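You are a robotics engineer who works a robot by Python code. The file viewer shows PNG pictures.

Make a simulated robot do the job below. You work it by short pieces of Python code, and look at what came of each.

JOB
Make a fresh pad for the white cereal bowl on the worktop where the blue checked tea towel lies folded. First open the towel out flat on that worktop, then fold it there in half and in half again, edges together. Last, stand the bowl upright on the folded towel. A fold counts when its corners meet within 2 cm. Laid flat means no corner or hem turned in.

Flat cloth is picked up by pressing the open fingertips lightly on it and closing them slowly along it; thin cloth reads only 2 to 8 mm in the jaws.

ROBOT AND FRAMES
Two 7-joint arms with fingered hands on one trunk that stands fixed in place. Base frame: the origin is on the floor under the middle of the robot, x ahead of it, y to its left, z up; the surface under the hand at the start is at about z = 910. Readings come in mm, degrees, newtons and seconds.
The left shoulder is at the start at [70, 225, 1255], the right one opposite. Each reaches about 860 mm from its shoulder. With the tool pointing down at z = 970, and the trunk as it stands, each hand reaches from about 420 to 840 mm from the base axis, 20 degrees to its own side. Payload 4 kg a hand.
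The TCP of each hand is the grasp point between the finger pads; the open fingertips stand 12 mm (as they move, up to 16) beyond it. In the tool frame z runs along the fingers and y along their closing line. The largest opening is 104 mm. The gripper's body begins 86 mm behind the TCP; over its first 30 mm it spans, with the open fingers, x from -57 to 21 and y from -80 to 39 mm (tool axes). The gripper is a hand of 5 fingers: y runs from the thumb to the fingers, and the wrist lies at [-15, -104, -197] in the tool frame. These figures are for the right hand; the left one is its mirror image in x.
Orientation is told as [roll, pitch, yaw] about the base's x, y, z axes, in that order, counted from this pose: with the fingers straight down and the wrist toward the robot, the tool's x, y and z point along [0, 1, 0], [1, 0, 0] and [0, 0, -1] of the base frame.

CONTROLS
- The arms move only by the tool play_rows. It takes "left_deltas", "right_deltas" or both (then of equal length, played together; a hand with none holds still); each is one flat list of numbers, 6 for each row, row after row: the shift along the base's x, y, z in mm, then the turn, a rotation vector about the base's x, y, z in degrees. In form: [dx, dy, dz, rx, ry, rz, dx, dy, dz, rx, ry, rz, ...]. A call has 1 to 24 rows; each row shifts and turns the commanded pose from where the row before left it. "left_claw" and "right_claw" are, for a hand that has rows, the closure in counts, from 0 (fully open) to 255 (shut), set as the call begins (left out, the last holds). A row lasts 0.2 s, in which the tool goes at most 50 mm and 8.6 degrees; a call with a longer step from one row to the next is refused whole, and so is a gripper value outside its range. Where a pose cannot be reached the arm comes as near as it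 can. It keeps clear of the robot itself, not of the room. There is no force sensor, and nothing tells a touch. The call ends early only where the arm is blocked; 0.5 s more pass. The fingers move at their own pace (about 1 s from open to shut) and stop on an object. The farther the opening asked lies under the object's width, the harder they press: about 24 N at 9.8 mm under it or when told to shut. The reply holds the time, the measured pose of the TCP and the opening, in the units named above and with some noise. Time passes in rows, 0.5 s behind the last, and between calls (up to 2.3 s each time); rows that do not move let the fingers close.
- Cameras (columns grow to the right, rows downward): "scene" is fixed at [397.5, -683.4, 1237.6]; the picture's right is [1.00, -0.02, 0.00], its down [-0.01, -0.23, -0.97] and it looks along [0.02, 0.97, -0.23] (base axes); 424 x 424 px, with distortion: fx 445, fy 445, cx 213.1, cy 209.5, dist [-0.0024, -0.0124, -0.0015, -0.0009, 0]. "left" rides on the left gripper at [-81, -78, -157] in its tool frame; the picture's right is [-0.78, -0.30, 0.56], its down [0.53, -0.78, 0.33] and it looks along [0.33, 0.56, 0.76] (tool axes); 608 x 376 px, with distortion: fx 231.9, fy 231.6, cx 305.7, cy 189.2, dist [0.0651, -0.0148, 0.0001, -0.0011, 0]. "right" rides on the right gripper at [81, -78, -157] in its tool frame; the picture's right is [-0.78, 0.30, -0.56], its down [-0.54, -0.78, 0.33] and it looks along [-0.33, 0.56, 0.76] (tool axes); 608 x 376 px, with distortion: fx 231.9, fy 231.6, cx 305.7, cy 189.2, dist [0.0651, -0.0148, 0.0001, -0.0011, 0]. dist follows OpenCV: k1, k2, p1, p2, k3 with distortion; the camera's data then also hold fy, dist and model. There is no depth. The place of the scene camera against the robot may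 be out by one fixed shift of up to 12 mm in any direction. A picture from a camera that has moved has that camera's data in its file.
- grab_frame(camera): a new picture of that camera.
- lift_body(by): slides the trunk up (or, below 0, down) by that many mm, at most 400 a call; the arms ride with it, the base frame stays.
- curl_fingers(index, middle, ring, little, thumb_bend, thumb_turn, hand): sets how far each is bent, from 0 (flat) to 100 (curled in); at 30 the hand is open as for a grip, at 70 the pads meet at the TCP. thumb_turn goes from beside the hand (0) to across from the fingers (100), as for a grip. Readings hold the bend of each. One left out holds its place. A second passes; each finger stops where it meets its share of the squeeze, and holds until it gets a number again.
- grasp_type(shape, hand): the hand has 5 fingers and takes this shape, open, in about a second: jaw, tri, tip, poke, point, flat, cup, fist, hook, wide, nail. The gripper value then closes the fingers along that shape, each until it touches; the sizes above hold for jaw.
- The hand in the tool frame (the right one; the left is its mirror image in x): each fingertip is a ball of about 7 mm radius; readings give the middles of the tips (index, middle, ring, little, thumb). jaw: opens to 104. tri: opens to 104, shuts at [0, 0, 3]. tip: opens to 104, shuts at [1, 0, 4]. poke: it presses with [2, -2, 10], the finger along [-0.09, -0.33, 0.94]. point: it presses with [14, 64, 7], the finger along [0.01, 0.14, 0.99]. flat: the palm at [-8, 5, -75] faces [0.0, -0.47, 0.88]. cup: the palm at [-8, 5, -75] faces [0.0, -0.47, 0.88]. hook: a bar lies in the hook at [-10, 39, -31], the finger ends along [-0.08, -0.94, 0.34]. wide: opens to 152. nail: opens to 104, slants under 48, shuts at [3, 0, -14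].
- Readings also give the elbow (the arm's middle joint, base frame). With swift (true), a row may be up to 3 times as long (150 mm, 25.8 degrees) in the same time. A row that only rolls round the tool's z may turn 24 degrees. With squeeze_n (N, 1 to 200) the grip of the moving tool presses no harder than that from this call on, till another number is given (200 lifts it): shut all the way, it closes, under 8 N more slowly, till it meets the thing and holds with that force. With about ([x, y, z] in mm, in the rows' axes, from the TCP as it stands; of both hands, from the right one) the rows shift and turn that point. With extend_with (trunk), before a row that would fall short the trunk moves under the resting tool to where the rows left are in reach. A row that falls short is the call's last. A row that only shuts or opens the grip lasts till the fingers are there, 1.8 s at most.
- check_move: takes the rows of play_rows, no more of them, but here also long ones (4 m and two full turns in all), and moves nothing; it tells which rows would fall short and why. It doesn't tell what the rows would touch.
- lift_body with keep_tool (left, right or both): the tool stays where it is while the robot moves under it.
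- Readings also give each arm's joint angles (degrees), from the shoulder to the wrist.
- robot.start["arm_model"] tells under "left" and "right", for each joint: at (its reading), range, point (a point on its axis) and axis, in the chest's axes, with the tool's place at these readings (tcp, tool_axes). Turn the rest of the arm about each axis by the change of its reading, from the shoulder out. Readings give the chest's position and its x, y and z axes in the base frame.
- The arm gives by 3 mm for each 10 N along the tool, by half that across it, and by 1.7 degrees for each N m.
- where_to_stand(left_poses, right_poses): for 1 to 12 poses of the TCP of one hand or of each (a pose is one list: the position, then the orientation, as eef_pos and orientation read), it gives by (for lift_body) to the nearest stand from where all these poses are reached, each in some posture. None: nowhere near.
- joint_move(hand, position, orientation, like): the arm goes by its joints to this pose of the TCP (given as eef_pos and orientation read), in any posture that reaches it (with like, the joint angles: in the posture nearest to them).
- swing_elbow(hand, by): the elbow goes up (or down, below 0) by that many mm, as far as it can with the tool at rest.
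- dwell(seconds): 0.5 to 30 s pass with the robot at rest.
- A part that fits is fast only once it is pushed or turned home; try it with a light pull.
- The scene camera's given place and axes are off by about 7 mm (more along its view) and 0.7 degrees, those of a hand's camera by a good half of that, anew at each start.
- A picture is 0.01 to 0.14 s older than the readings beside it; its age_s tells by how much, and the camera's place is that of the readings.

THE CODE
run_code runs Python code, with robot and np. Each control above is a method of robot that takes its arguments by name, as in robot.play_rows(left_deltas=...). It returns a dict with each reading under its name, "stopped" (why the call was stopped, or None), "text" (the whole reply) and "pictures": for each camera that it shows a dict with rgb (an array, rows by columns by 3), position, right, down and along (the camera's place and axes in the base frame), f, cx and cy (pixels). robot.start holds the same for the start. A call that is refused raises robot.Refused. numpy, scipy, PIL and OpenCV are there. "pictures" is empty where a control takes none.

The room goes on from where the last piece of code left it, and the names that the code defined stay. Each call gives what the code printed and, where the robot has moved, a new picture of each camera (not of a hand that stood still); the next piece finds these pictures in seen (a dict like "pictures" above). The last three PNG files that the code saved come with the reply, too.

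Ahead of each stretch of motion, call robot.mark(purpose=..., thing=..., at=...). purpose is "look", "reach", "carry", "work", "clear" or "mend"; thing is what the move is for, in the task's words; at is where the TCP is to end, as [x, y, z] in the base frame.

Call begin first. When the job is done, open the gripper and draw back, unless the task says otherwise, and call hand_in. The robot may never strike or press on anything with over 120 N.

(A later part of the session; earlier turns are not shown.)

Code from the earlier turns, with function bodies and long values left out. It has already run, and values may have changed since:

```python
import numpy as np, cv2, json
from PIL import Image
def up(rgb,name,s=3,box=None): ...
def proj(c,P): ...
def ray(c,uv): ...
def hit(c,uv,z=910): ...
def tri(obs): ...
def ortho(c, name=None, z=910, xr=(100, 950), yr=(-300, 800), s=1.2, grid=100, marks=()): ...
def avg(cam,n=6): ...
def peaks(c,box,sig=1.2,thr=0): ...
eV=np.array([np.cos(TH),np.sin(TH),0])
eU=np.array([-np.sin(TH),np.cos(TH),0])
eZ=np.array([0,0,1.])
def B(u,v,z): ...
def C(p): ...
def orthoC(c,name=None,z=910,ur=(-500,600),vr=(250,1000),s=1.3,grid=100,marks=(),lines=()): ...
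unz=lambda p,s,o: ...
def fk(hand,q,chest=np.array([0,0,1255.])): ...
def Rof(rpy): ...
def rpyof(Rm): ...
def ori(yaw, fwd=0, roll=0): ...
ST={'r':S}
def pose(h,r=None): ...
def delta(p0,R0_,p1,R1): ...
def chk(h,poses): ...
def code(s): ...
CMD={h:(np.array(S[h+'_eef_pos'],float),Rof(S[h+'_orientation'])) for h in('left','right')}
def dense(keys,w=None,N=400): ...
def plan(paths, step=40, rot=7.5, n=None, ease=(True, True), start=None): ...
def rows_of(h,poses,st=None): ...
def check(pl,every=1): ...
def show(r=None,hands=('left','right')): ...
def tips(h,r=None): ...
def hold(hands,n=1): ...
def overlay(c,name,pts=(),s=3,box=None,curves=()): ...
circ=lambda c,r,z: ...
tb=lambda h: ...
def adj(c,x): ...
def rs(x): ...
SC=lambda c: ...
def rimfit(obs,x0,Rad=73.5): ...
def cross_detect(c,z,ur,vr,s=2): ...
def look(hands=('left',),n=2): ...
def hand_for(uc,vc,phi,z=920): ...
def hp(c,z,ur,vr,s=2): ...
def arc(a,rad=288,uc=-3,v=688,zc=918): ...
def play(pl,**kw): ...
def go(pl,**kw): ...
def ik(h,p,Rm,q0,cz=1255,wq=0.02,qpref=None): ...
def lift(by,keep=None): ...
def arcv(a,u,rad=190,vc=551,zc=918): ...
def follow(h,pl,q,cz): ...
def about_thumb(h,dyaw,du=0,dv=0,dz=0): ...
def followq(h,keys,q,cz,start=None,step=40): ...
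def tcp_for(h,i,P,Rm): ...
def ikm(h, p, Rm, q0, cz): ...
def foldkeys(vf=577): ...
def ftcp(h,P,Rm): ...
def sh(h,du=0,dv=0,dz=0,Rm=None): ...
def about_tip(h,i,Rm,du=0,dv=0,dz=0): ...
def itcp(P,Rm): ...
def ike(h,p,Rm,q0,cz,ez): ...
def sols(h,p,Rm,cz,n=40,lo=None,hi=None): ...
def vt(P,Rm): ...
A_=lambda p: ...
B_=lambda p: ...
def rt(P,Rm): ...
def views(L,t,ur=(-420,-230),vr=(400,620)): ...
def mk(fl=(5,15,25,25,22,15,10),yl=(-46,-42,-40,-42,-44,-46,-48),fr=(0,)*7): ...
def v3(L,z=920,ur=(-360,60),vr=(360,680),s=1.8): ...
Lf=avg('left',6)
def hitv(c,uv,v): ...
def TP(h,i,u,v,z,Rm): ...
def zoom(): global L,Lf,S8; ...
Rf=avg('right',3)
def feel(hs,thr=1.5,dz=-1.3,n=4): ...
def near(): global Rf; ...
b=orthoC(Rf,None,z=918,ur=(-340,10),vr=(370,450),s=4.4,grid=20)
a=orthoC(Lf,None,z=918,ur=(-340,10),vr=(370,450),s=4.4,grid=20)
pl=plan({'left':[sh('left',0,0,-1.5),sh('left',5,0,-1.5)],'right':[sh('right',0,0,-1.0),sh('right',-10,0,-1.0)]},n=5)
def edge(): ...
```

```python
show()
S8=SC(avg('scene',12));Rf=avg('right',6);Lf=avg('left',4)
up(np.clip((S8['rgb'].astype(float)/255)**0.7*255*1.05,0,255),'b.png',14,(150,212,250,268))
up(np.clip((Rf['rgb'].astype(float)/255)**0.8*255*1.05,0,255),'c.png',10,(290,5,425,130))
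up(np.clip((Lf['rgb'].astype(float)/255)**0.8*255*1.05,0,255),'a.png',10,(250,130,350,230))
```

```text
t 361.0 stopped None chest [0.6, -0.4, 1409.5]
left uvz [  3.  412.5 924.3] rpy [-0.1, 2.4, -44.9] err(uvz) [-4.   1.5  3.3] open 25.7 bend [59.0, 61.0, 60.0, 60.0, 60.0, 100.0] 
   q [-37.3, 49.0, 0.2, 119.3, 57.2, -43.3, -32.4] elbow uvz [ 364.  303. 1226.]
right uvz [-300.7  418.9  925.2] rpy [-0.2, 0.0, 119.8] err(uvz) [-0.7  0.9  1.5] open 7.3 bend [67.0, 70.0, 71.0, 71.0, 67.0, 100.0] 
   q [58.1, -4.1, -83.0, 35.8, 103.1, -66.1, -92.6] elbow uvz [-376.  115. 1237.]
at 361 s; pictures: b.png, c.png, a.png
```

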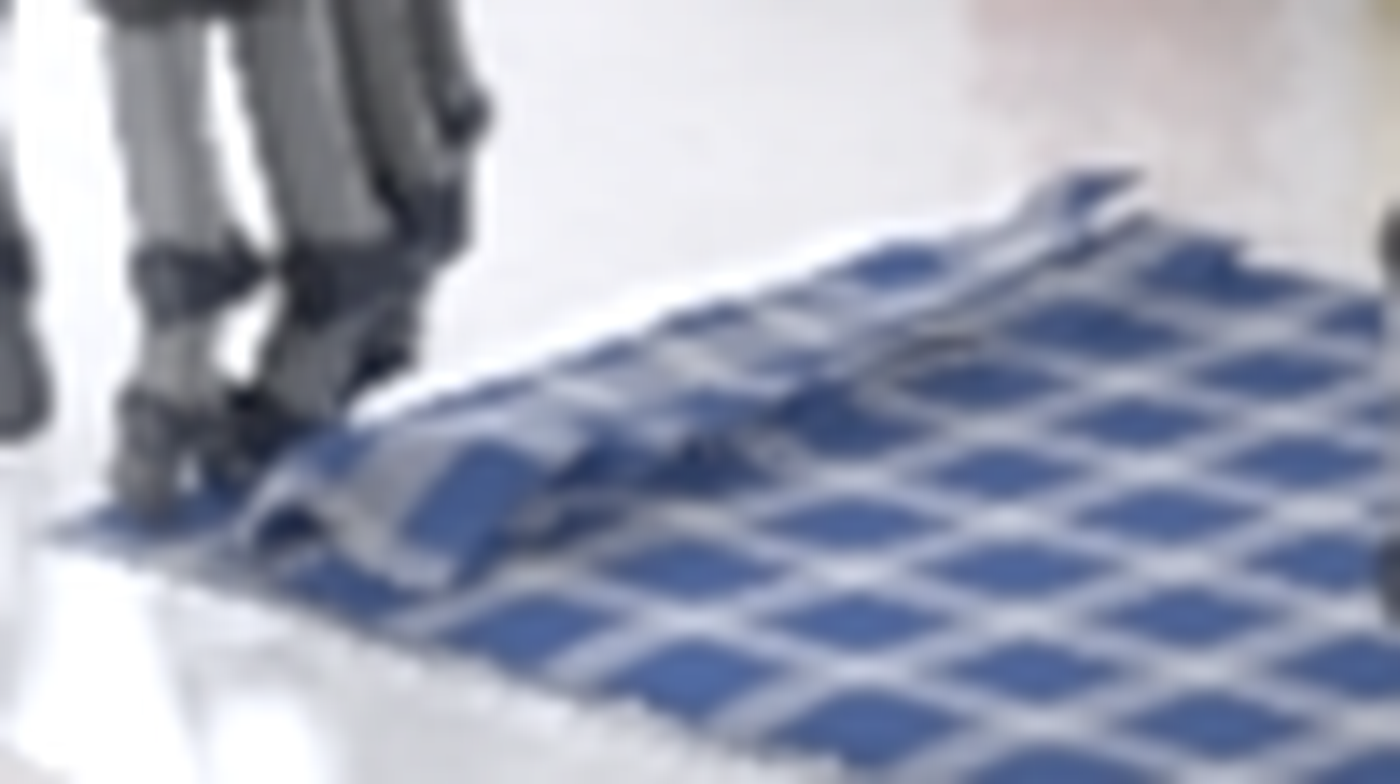

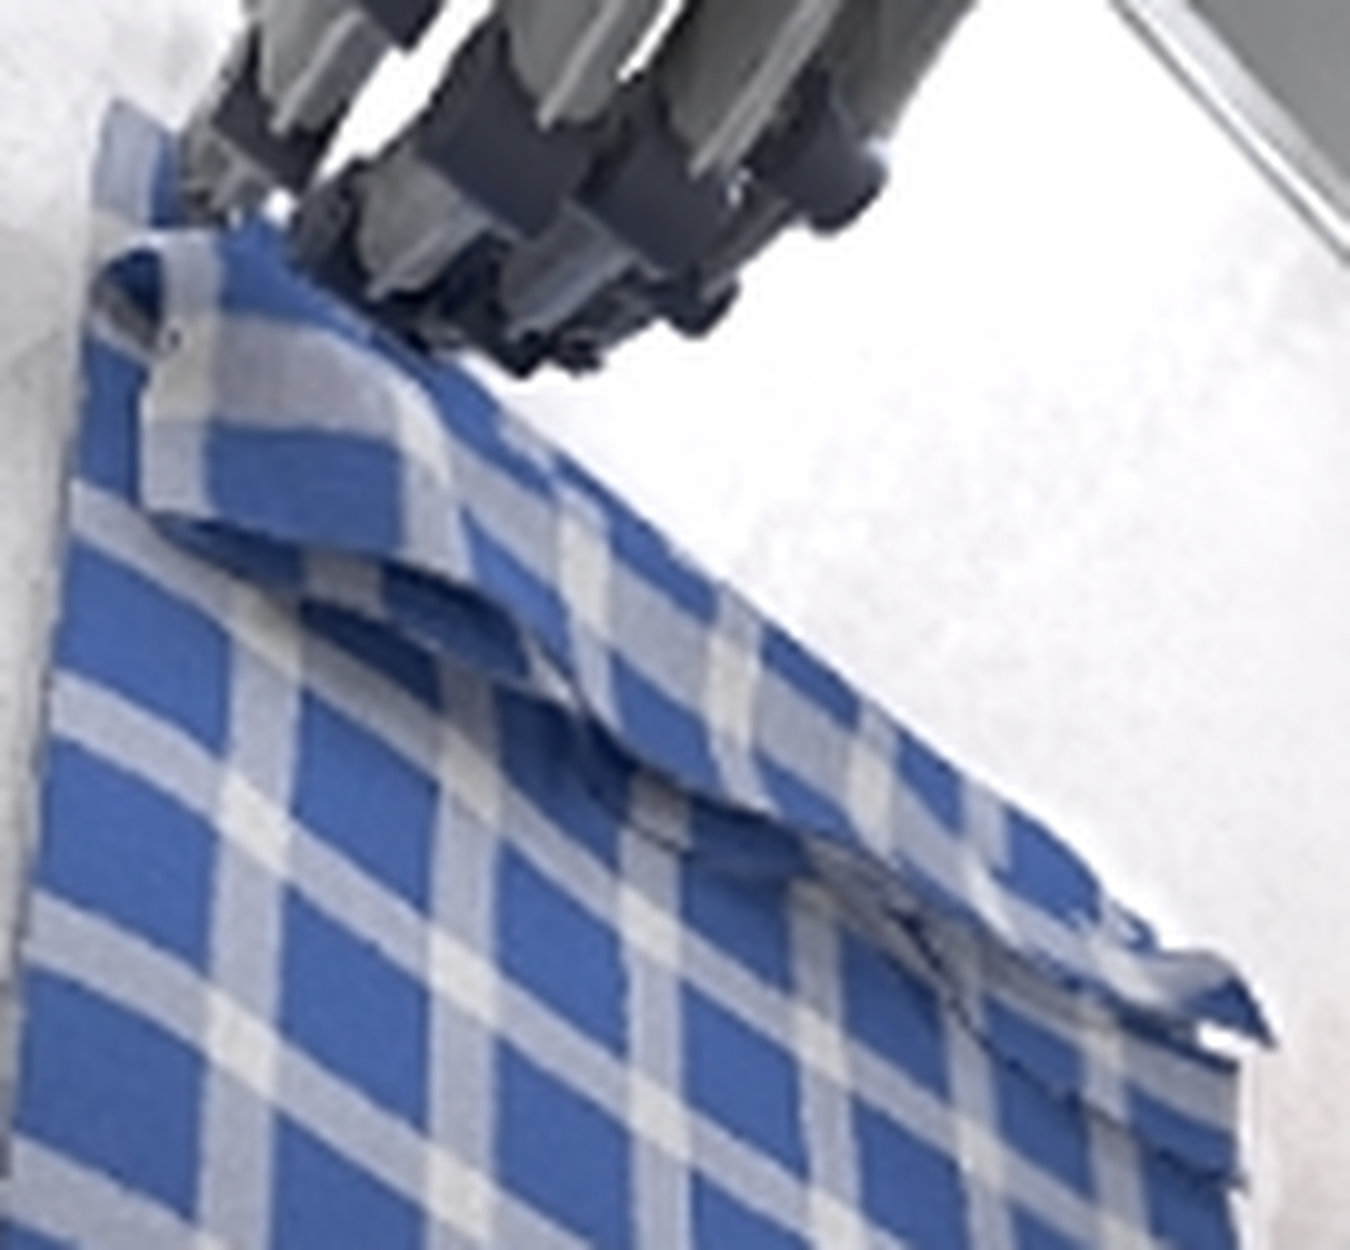

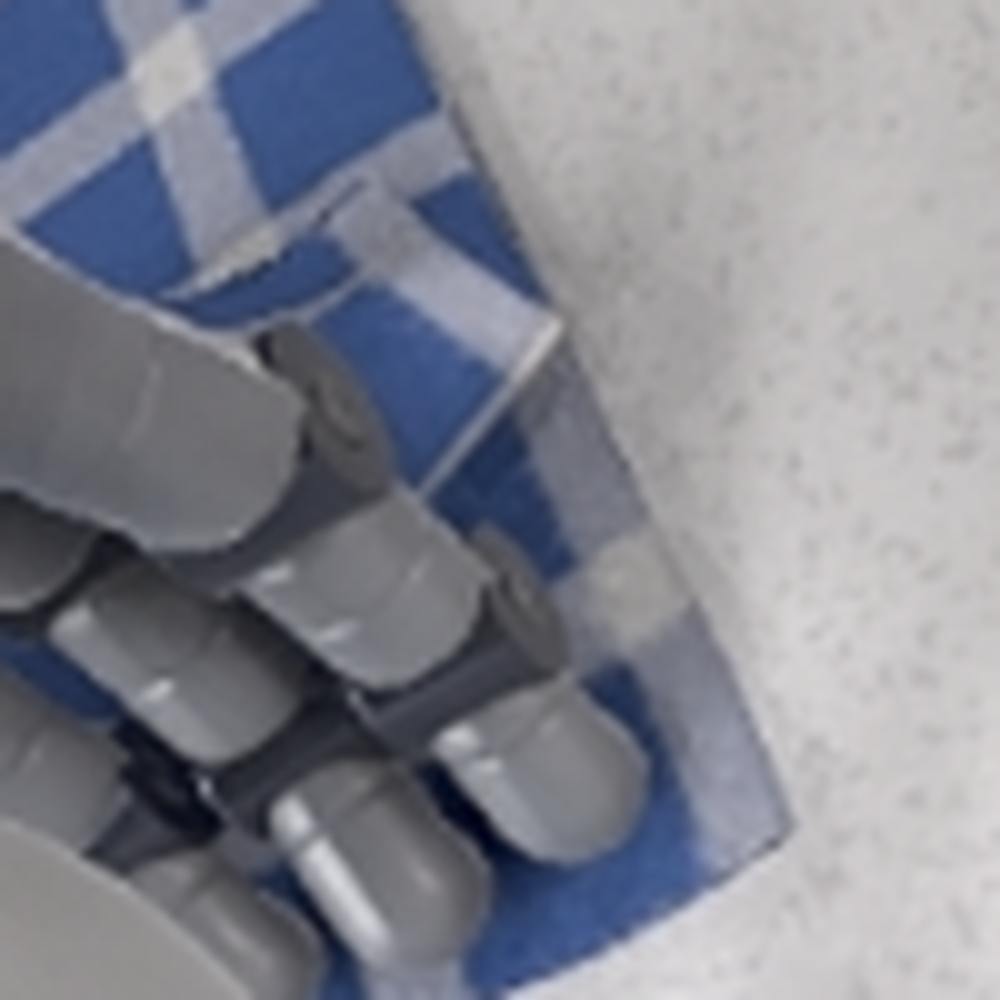

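```python
sp_=lambda p:(150+p[0]/14-.5,212+p[1]/14-.5)
rp_=lambda p:(290+p[0]/10-.5,5+p[1]/10-.5)
lp_=lambda p:(250+p[0]/10-.5,130+p[1]/10-.5)
def T(nm,*obs):
    P,e=tri(list(obs));print(nm,C(P).round(1),np.round(e,1))
T('tip LR',(Lf,lp_((372,175))),(Rf,rp_((148,515))))
T('tip LRS',(Lf,lp_((372,175))),(Rf,rp_((148,515))),(S8,sp_((452,588))))
T('flap s3 x near LR',(Lf,lp_((462,135))),(Rf,rp_((72,505))))
T('flap s4 x1 LR',(Lf,lp_((168,78))),(Rf,rp_((255,830))))
T('flap s3 x1 LR',(Lf,lp_((235,258))),(Rf,rp_((268,638))))
T('lower corner LR',(Lf,lp_((795,835))),(Rf,rp_((115,100))))
T('nose LR',(Lf,lp_((560,318))),(Rf,rp_((110,262))))
T('flap s4 x1 RS',(S8,sp_((690,605))),(Rf,rp_((255,830))))
T('flap s3 x1 RS',(S8,sp_((530,568))),(Rf,rp_((268,638))))
T('flap s4 x2 RS',(S8,sp_((855,560))),(Rf,rp_((465,975))))
T('A edge x1 RS',(S8,sp_((555,465))),(Rf,rp_((438,565))))
T('D edge x1 RS',(S8,sp_((520,545))),(Rf,rp_((340,608))))
T('D edge x2 RS',(S8,sp_((640,462))),(Rf,rp_((545,697))))
T('far A corner RS',(S8,sp_((1143,178))),(Rf,rp_((1275,1045))))
T('far D corner RS',(S8,sp_((1243,245))),(Rf,rp_((1243,1190))))
for nm,p in (('D1',(340,608)),('D1.5',(440,655)),('D2',(545,697)),('D3',(655,838)),('D4',(830,885)),('D5',(975,1025)),('D6',(1105,1110))):
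    print(nm,[C(hit(Rf,rp_(p),z)).round(0)[:2] for z in (920,925,930,935)])
```

```text
tip LR [-88.4 400.6 921.1] [1.7 1.7]
tip LRS [-89.7 401.5 921.7] [1.3 2.9 2.5]
flap s3 x near LR [-89.3 392.1 916.9] [1.2 1.2]
flap s4 x1 LR [-122.7  420.9  918.4] [1.5 1.5]
flap s3 x1 LR [-92.4 419.4 919.9] [1.7 1.7]
lower corner LR [ -4.9 390.9 913.7] [1.1 1.1]
nose LR [-56.7 388.4 924.1] [0.6 0.6]
flap s4 x1 RS [-130.6  415.4  924.7] [1.3 1.3]
flap s3 x1 RS [-95.5 416.2 922.5] [1.3 1.3]
flap s4 x2 RS [-134.4  445.7  925.5] [0.3 0.3]
A edge x1 RS [-83.7 432.1 933.7] [0.1 0.1]
D edge x1 RS [-81.2 426.8 921.2] [0.3 0.3]
D edge x2 RS [-77.6 456.9 926.1] [0.8 0.8]
far A corner RS [-66.1 591.4 942.6] [0.9 0.9]
far D corner RS [-90.6 589.5 935.4] [1.1 1.1]
D1 [array([-80., 428.]), array([-88., 424.]), array([-97., 421.]), array([-105.,  417.])]
D1.5 [array([-75., 444.]), array([-84., 440.]), array([-92., 436.]), array([-101.,  432.])]
D2 [array([-68., 462.]), array([-77., 457.]), array([-86., 453.]), array([-95., 449.])]
D3 [array([-80., 482.]), array([-88., 477.]), array([-97., 472.]), array([-105.,  467.])]
D4 [array([-64., 518.]), array([-73., 512.]), array([-82., 506.]), array([-91., 500.])]
D5 [array([-71., 550.]), array([-80., 542.]), array([-89., 535.]), array([-97., 528.])]
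D6 [array([-69., 581.]), array([-78., 573.]), array([-87., 565.]), array([-96., 557.])]
at 361 s; pictures: none, as the robot has not moved
```

```python
r=ST['r'];cz=r['chest position'][2]
ks=[(B(3,412,950),ori(-45,-5,0)),(B(-50,406,975),ori(-45,-12,0)),(B(-112,403,968),ori(-45,-17,0))]
Q,e,m=followq('left',ks+[(B(-112,403,933),ori(-45,-20,0)),(B(0,403,933),ori(-45,-20,0)),(B(0,620,933),ori(-45,-20,0))],np.array(r['left_joint angles']),cz);print(e,m);print(Q[::3].round(0))
robot.mark(purpose='work',thing='turned-back end hem of the tea towel',at=[float(x) for x in B(-5,403,933)])
go(plan({'left':ks},step=24))
ST['r']=robot.grasp_type(shape='tip',hand='left')
show();print(np.array(ST['r']['left_fingertips']).round(1));print(tips('left').round(1))
```

```text
0.005848950424972794 16.50774777139432
[[-35.  51.   1. 125.  53. -53. -24.]
 [ -1.  36. -22. 120.  37. -82. -10.]
 [-14.  43. -17. 122.  38. -74. -13.]
 [-22.  54.  -5. 114.  54. -65. -25.]
 [ -1.  52. -10.  93.  62. -70. -40.]]
t 364.2 stopped None chest [0.4, 0.2, 1406.7]
left uvz [-110.8  406.2  967.4] rpy [0.1, 16.8, -44.8] err(uvz) [ 1.2  3.2 -0.6] open 97.0 bend [31.0, 91.0, 93.0, 94.0, 33.0, 97.0] 
   q [0.5, 37.3, -23.2, 120.3, 37.8, -81.7, -8.7] elbow uvz [ 233.  360. 1140.]
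right uvz [-300.9  419.   925. ] rpy [-0.2, 0.1, 119.8] err(uvz) [-0.9  1.   1.3] open 7.3 bend [68.0, 70.0, 71.0, 71.0, 67.0, 100.0] 
   q [58.2, -3.8, -83.1, 36.5, 103.0, -66.1, -92.2] elbow uvz [-376.  120. 1236.]
[[ -0.5  56.4   2.8]
 [  8.9  -3.4 -43.6]
 [ 25.1  -8.3 -52.4]
 [ 36.9  -8.9 -57.9]
 [  0.  -58.    1.8]]
[[-164.   405.9  948.4]
 [-120.1  415.1 1010.1]
 [-117.9  431.3 1020. ]
 [-118.9  443.1 1025.5]
 [ -54.8  406.   982.4]]
at 364 s; pictures: scene, left
```

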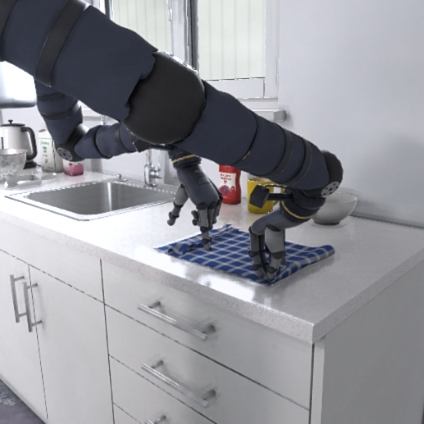

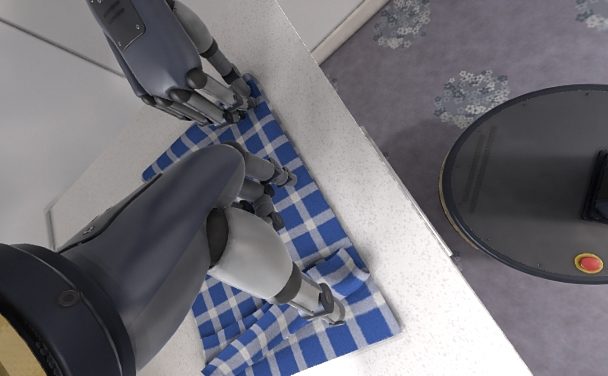

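```python
play(plan({'left':[(B(-112,403,944),ori(-45,-16,0))]},n=4),left_claw=196)
show(hands=('left',));t=tips('left');print(t.round(1))
zoom()
orthoC(Lf,'a.png',z=924,ur=(-160,30),vr=(360,520),s=5,grid=20,marks=[tuple(x[:2]) for x in tips('left')[[0,4]]]);
up(np.clip((S8['rgb'].astype(float)/255)**0.7*255*1.05,0,255),'b.png',14,(150,212,250,268))
```

```text
t 367.6 stopped None chest [0.4, 0.2, 1406.7]
left uvz [-111.7  403.4  942.4] rpy [0.1, 16.2, -44.8] err(uvz) [ 0.3  0.4 -1.6] open 30.2 bend [58.0, 93.0, 95.0, 96.0, 60.0, 100.0] 
   q [-1.2, 36.6, -24.2, 117.1, 36.2, -77.1, -10.3] elbow uvz [ 236.  352. 1136.]
[[-132.2  403.5  932.9]
 [-120.3  412.2  988.5]
 [-120.1  428.2  996.6]
 [-120.6  438.4 1004.8]
 [ -90.   403.5  945.4]]
at 368 s; pictures: scene, left, c.png, a.png, b.png
```

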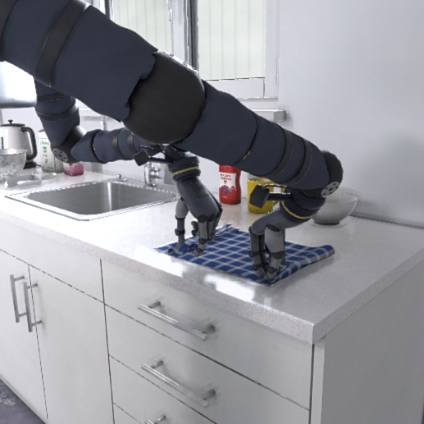

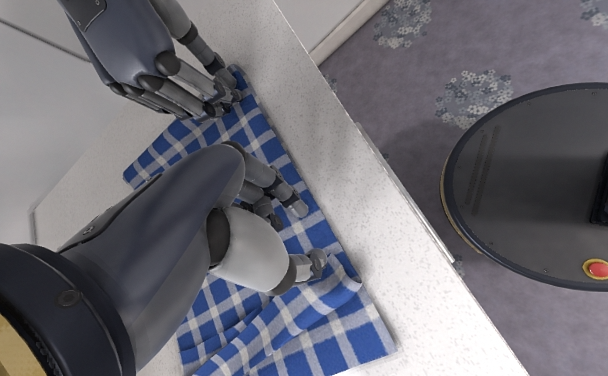

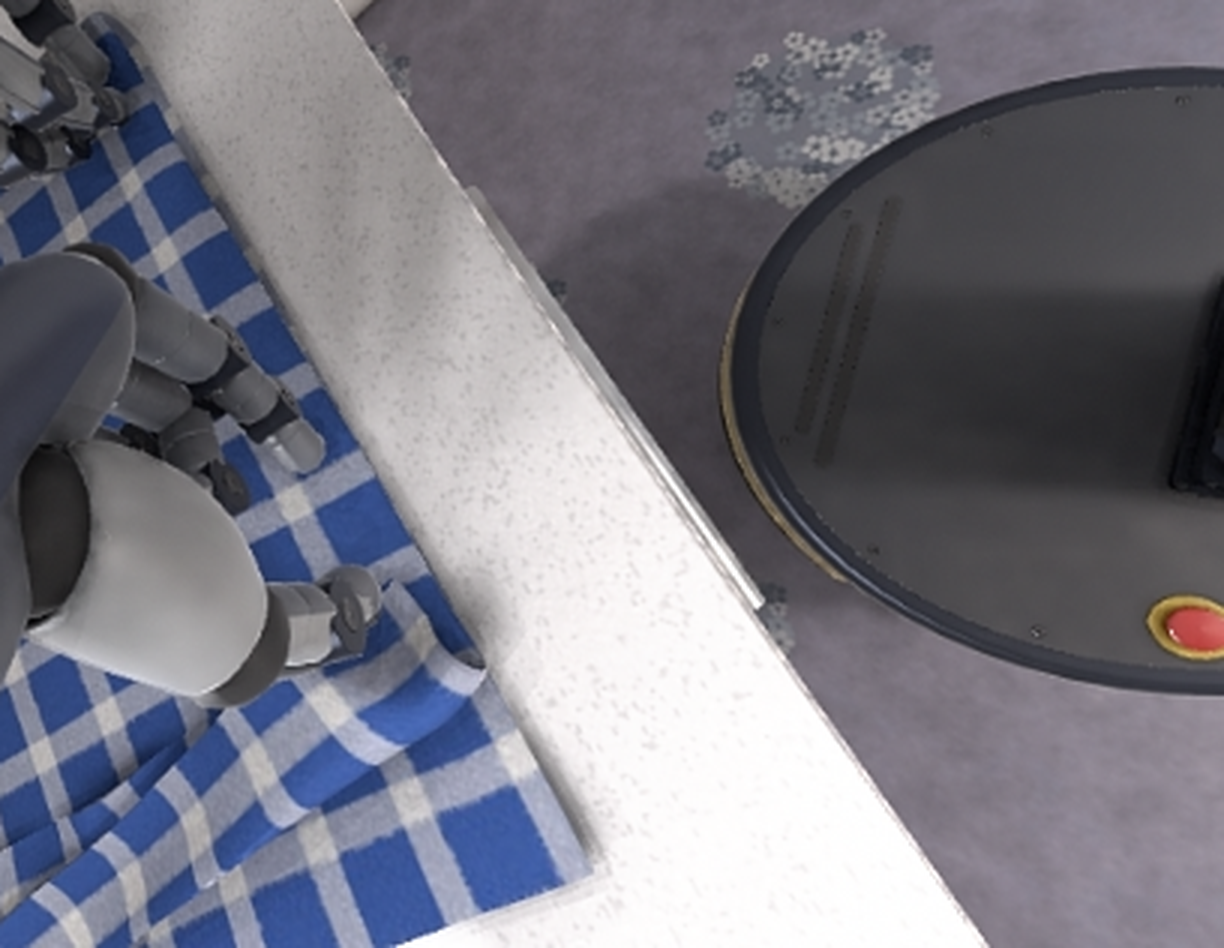

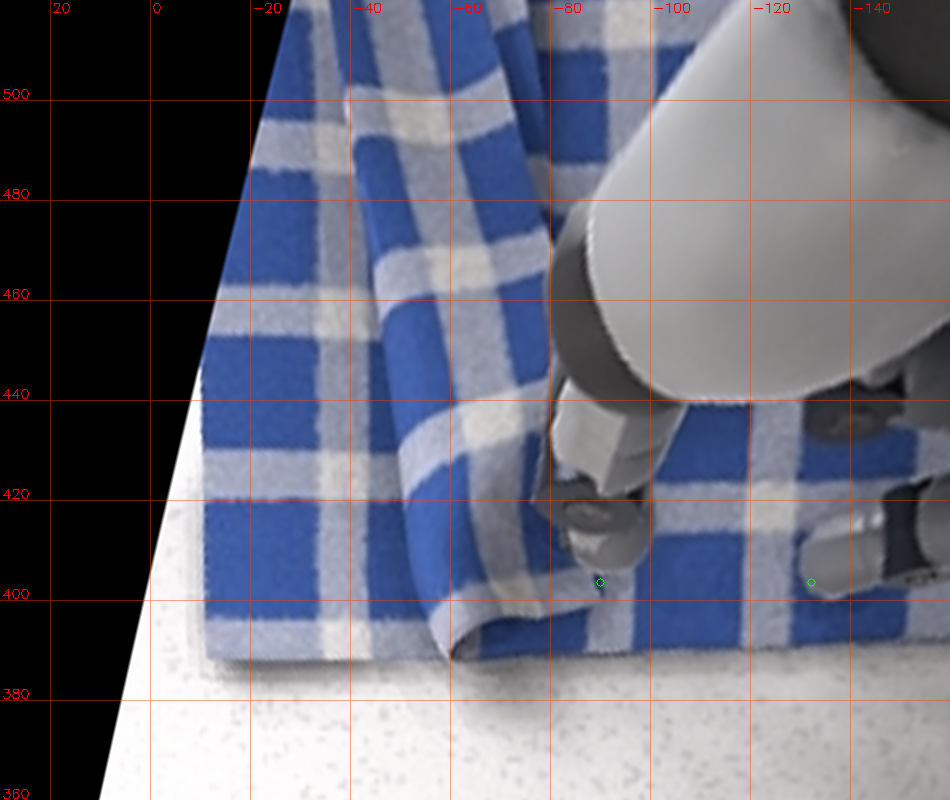

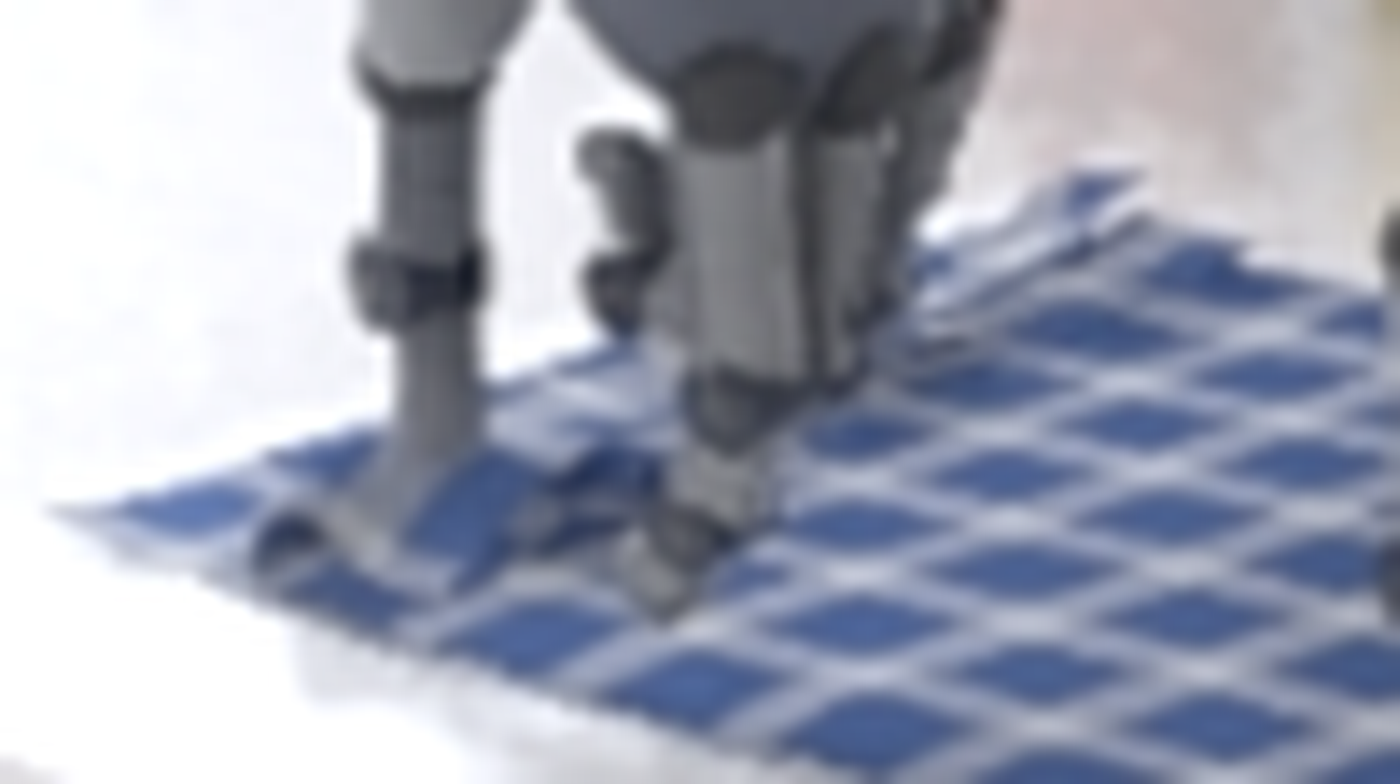

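```python
ks=[TP('left',4,u,v,z,ori(-45,f,0)) for u,v,z,f in [(-82,402,937,-12),(-72,402,934.5,-12),(-52,401,935,-13),(-32,400,934.5,-13)]]
pl=plan({'left':ks},step=9)
play(pl,left_claw=206);show(hands=('left',));print(tips('left').round(1))
def ncv(ur=(-130,40),vr=(360,500)):
    zoom()
    orthoC(Lf,'a.png',z=924,ur=ur,vr=vr,s=5,grid=20,marks=[tuple(x[:2]) for x in tips('left')[[0,4]]]);
    up(np.clip((S8['rgb'].astype(float)/255)**0.7*255*1.05,0,255),'b.png',13,(140,212,250,268))
    global Rf
    Rf=avg('right',4);up(np.clip((Rf['rgb'].astype(float)/255)**0.8*255*1.05,0,255),'c.png',8,(285,0,435,130))
ncv()
```

```text
t 369.7 stopped None chest [0.4, 0.2, 1406.9]
left uvz [-53.7 399.6 930.3] rpy [-0.1, 13.0, -44.8] err(uvz) [ 0.1 -0.2 -2.5] open 20.3 bend [62.0, 93.0, 95.0, 96.0, 62.0, 100.0] 
   q [-15.9, 44.4, -16.1, 121.3, 40.4, -65.2, -13.9] elbow uvz [ 305.  336. 1171.]
[[-69.4 399.1 923. ]
 [-61.5 409.2 977.2]
 [-59.1 424.6 984.8]
 [-59.9 436.4 991.8]
 [-35.4 399.1 931.4]]
at 370 s; pictures: scene, left, a.png, b.png, c.png
```

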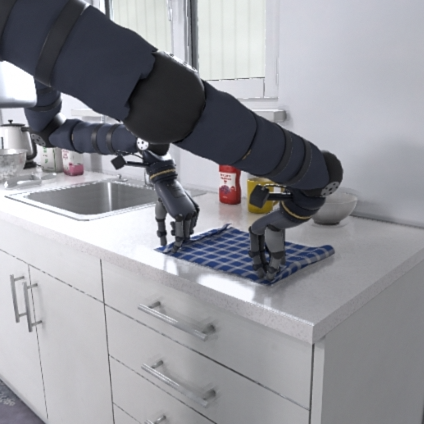

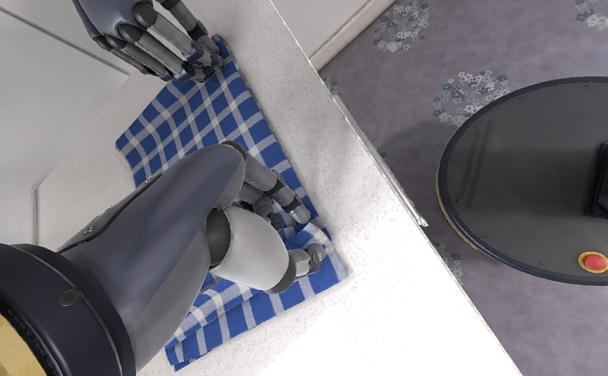

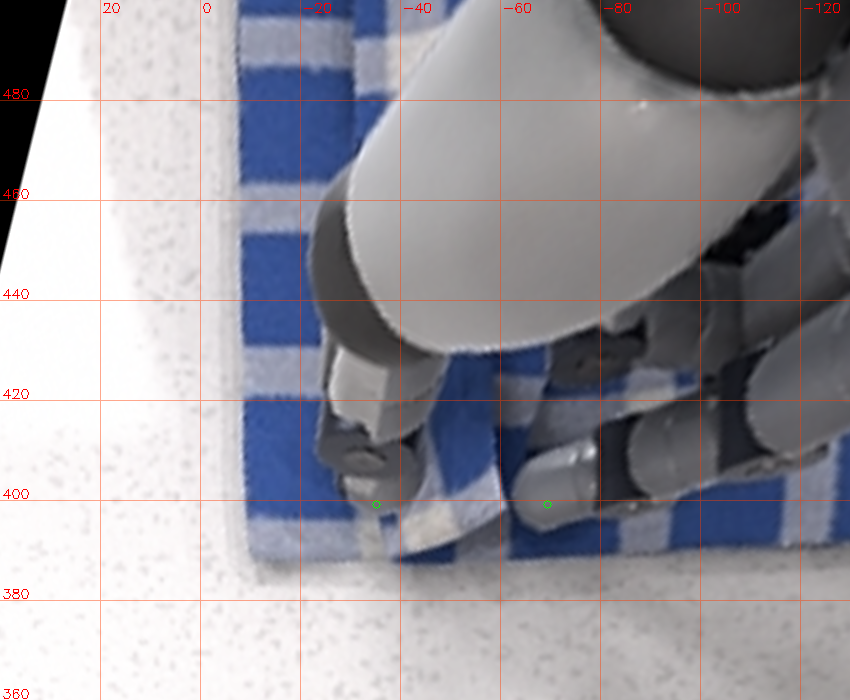

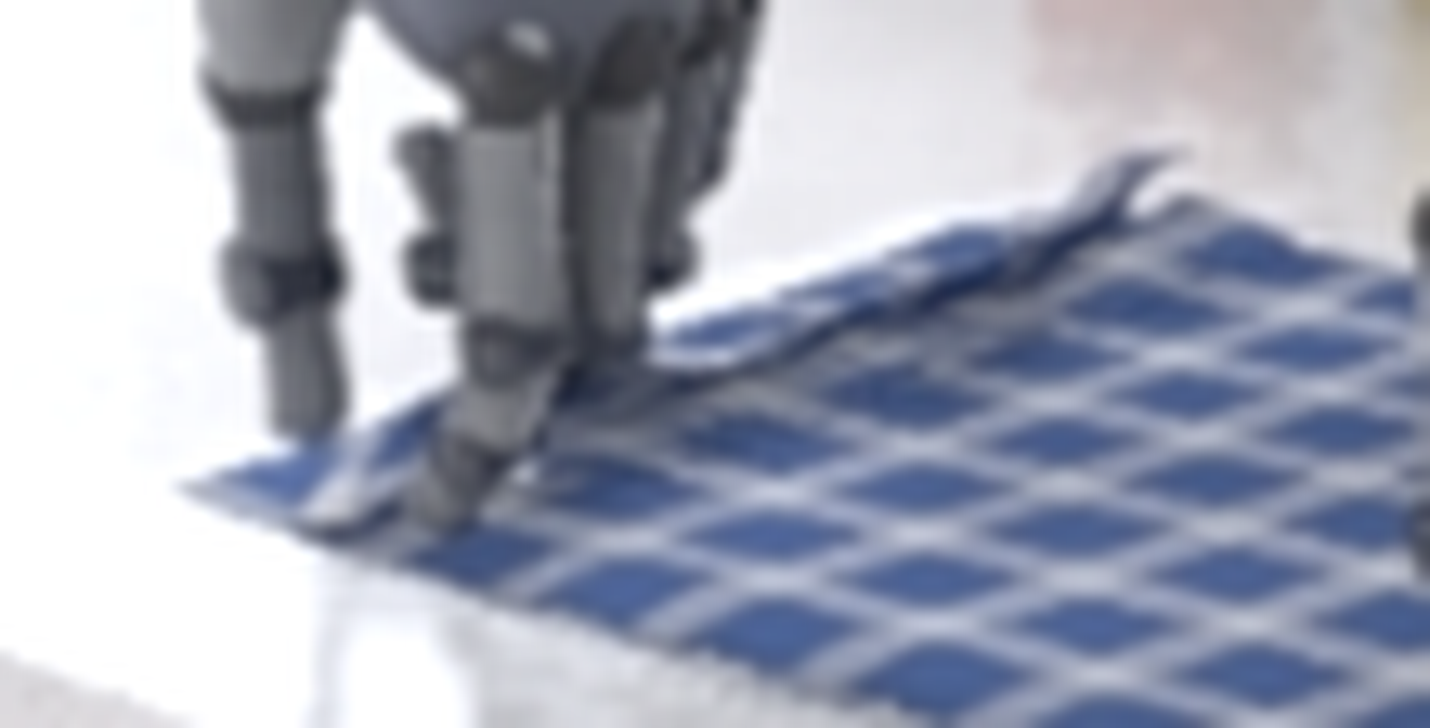

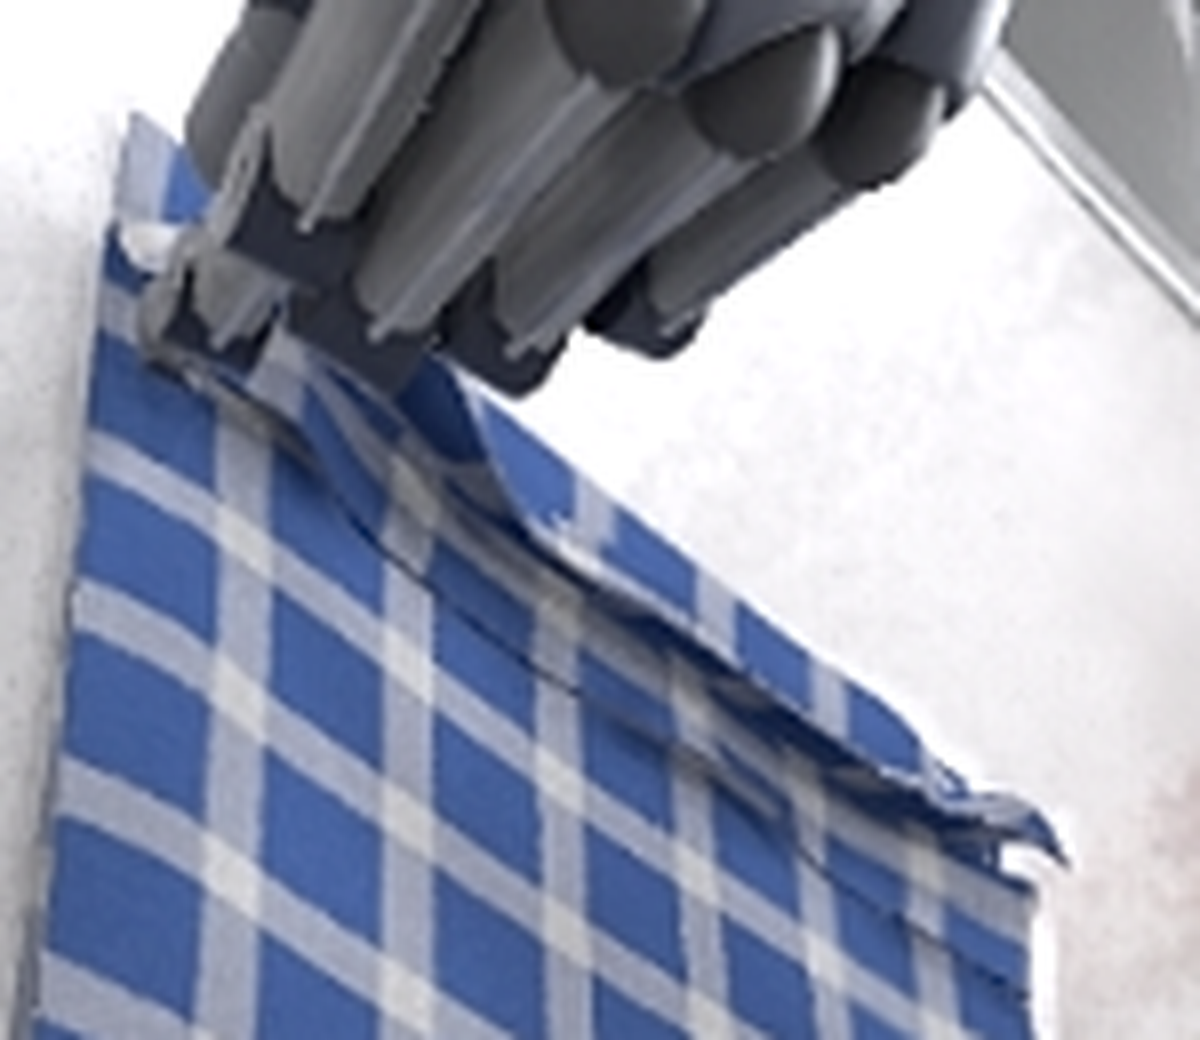

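```python
up(np.clip((Lf['rgb'].astype(float)/255)**0.8*255*1.05,0,255),'a.png',14,(275,195,355,270))
S12=SC(avg('scene',16))
im=np.clip((S12['rgb'].astype(float)/255)**0.8*255*1.05,0,255).astype(np.uint8)
s=26;x0,y0=150,236
big=np.array(Image.fromarray(im).crop((x0,y0,x0+42,y0+26)).resize((42*s,26*s),Image.BICUBIC))
def dot(P,col,rad=3):
    q=proj(S12,B(*P));cv2.circle(big,(int((q[0]+.5-x0)*s),int((q[1]+.5-y0)*s)),rad,col,1)
t=tips('left');dot(t[0],(0,255,0),int(7*445/830*s));dot(t[4],(0,255,0),int(7*445/850*s))
for z in (918,921,924,927,930): dot((-60,397,z),(255,0,0));dot((-40,389,z),(255,200,0))
Image.fromarray(big).save('b.png')
```

```text
at 370 s; pictures: a.png, b.png
```

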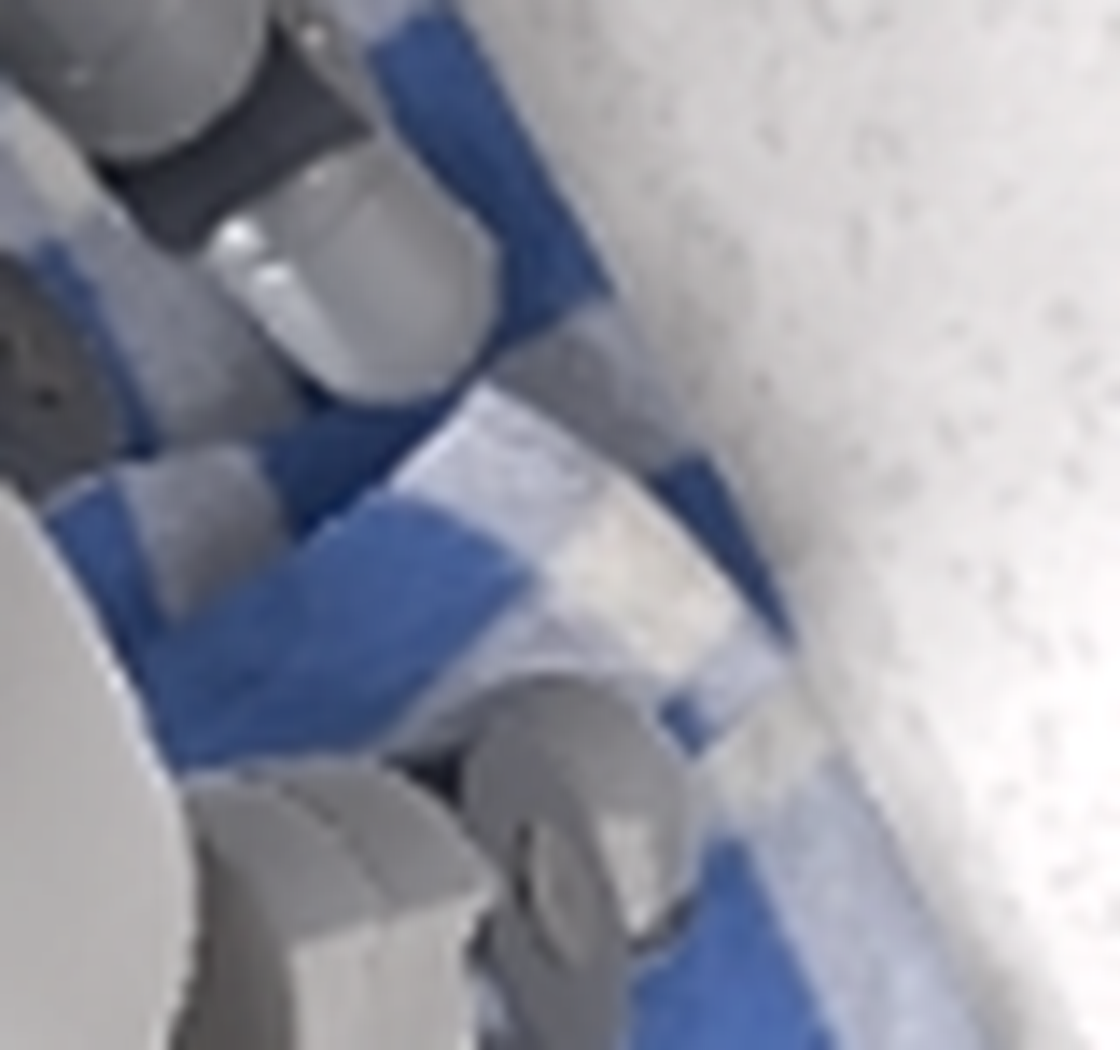

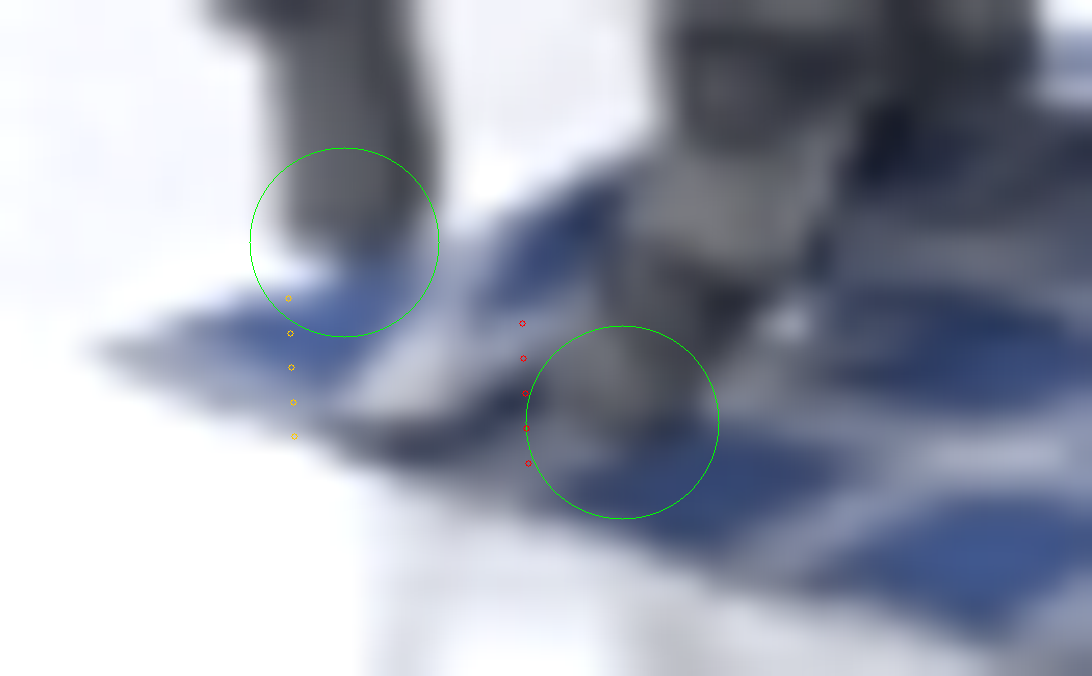

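```python
p,R_=CMD['left']
pl=plan({'left':[(p+6*eU-1*eV-2*eZ,ori(-45,-7,0))]},n=3)
play(pl,left_claw=178);show(hands=('left',));print(tips('left').round(1))
def close_view(x0=148,y0=234,lb=(270,180,365,285)):
    global Lf,S12,Rf
    Lf=avg('left',4);S12=SC(avg('scene',12));Rf=avg('right',4)
    up(np.clip((Lf['rgb'].astype(float)/255)**0.8*255*1.05,0,255),'a.png',10,lb)
    up(np.clip((S12['rgb'].astype(float)/255)**0.8*255*1.05,0,255),'b.png',22,(x0,y0,x0+50,y0+30))
    up(np.clip((Rf['rgb'].astype(float)/255)**0.8*255*1.05,0,255),'c.png',8,(285,0,435,130))
close_view()
```

```text
t 370.7 stopped None chest [0.2, 0.2, 1406.9]
left uvz [-47.  399.4 929.8] rpy [0.2, 7.1, -44.9] err(uvz) [ 0.7  0.6 -1. ] open 31.4 bend [58.0, 93.0, 95.0, 96.0, 58.0, 100.0] 
   q [-22.4, 46.4, -12.3, 121.7, 43.6, -55.2, -17.5] elbow uvz [ 325.  328. 1187.]
[[-68.8 399.5 924. ]
 [-50.  408.8 977.3]
 [-46.9 424.2 984.7]
 [-47.  435.9 991.8]
 [-23.2 399.6 929.5]]
at 371 s; pictures: scene, left, a.png, b.png, c.png
```

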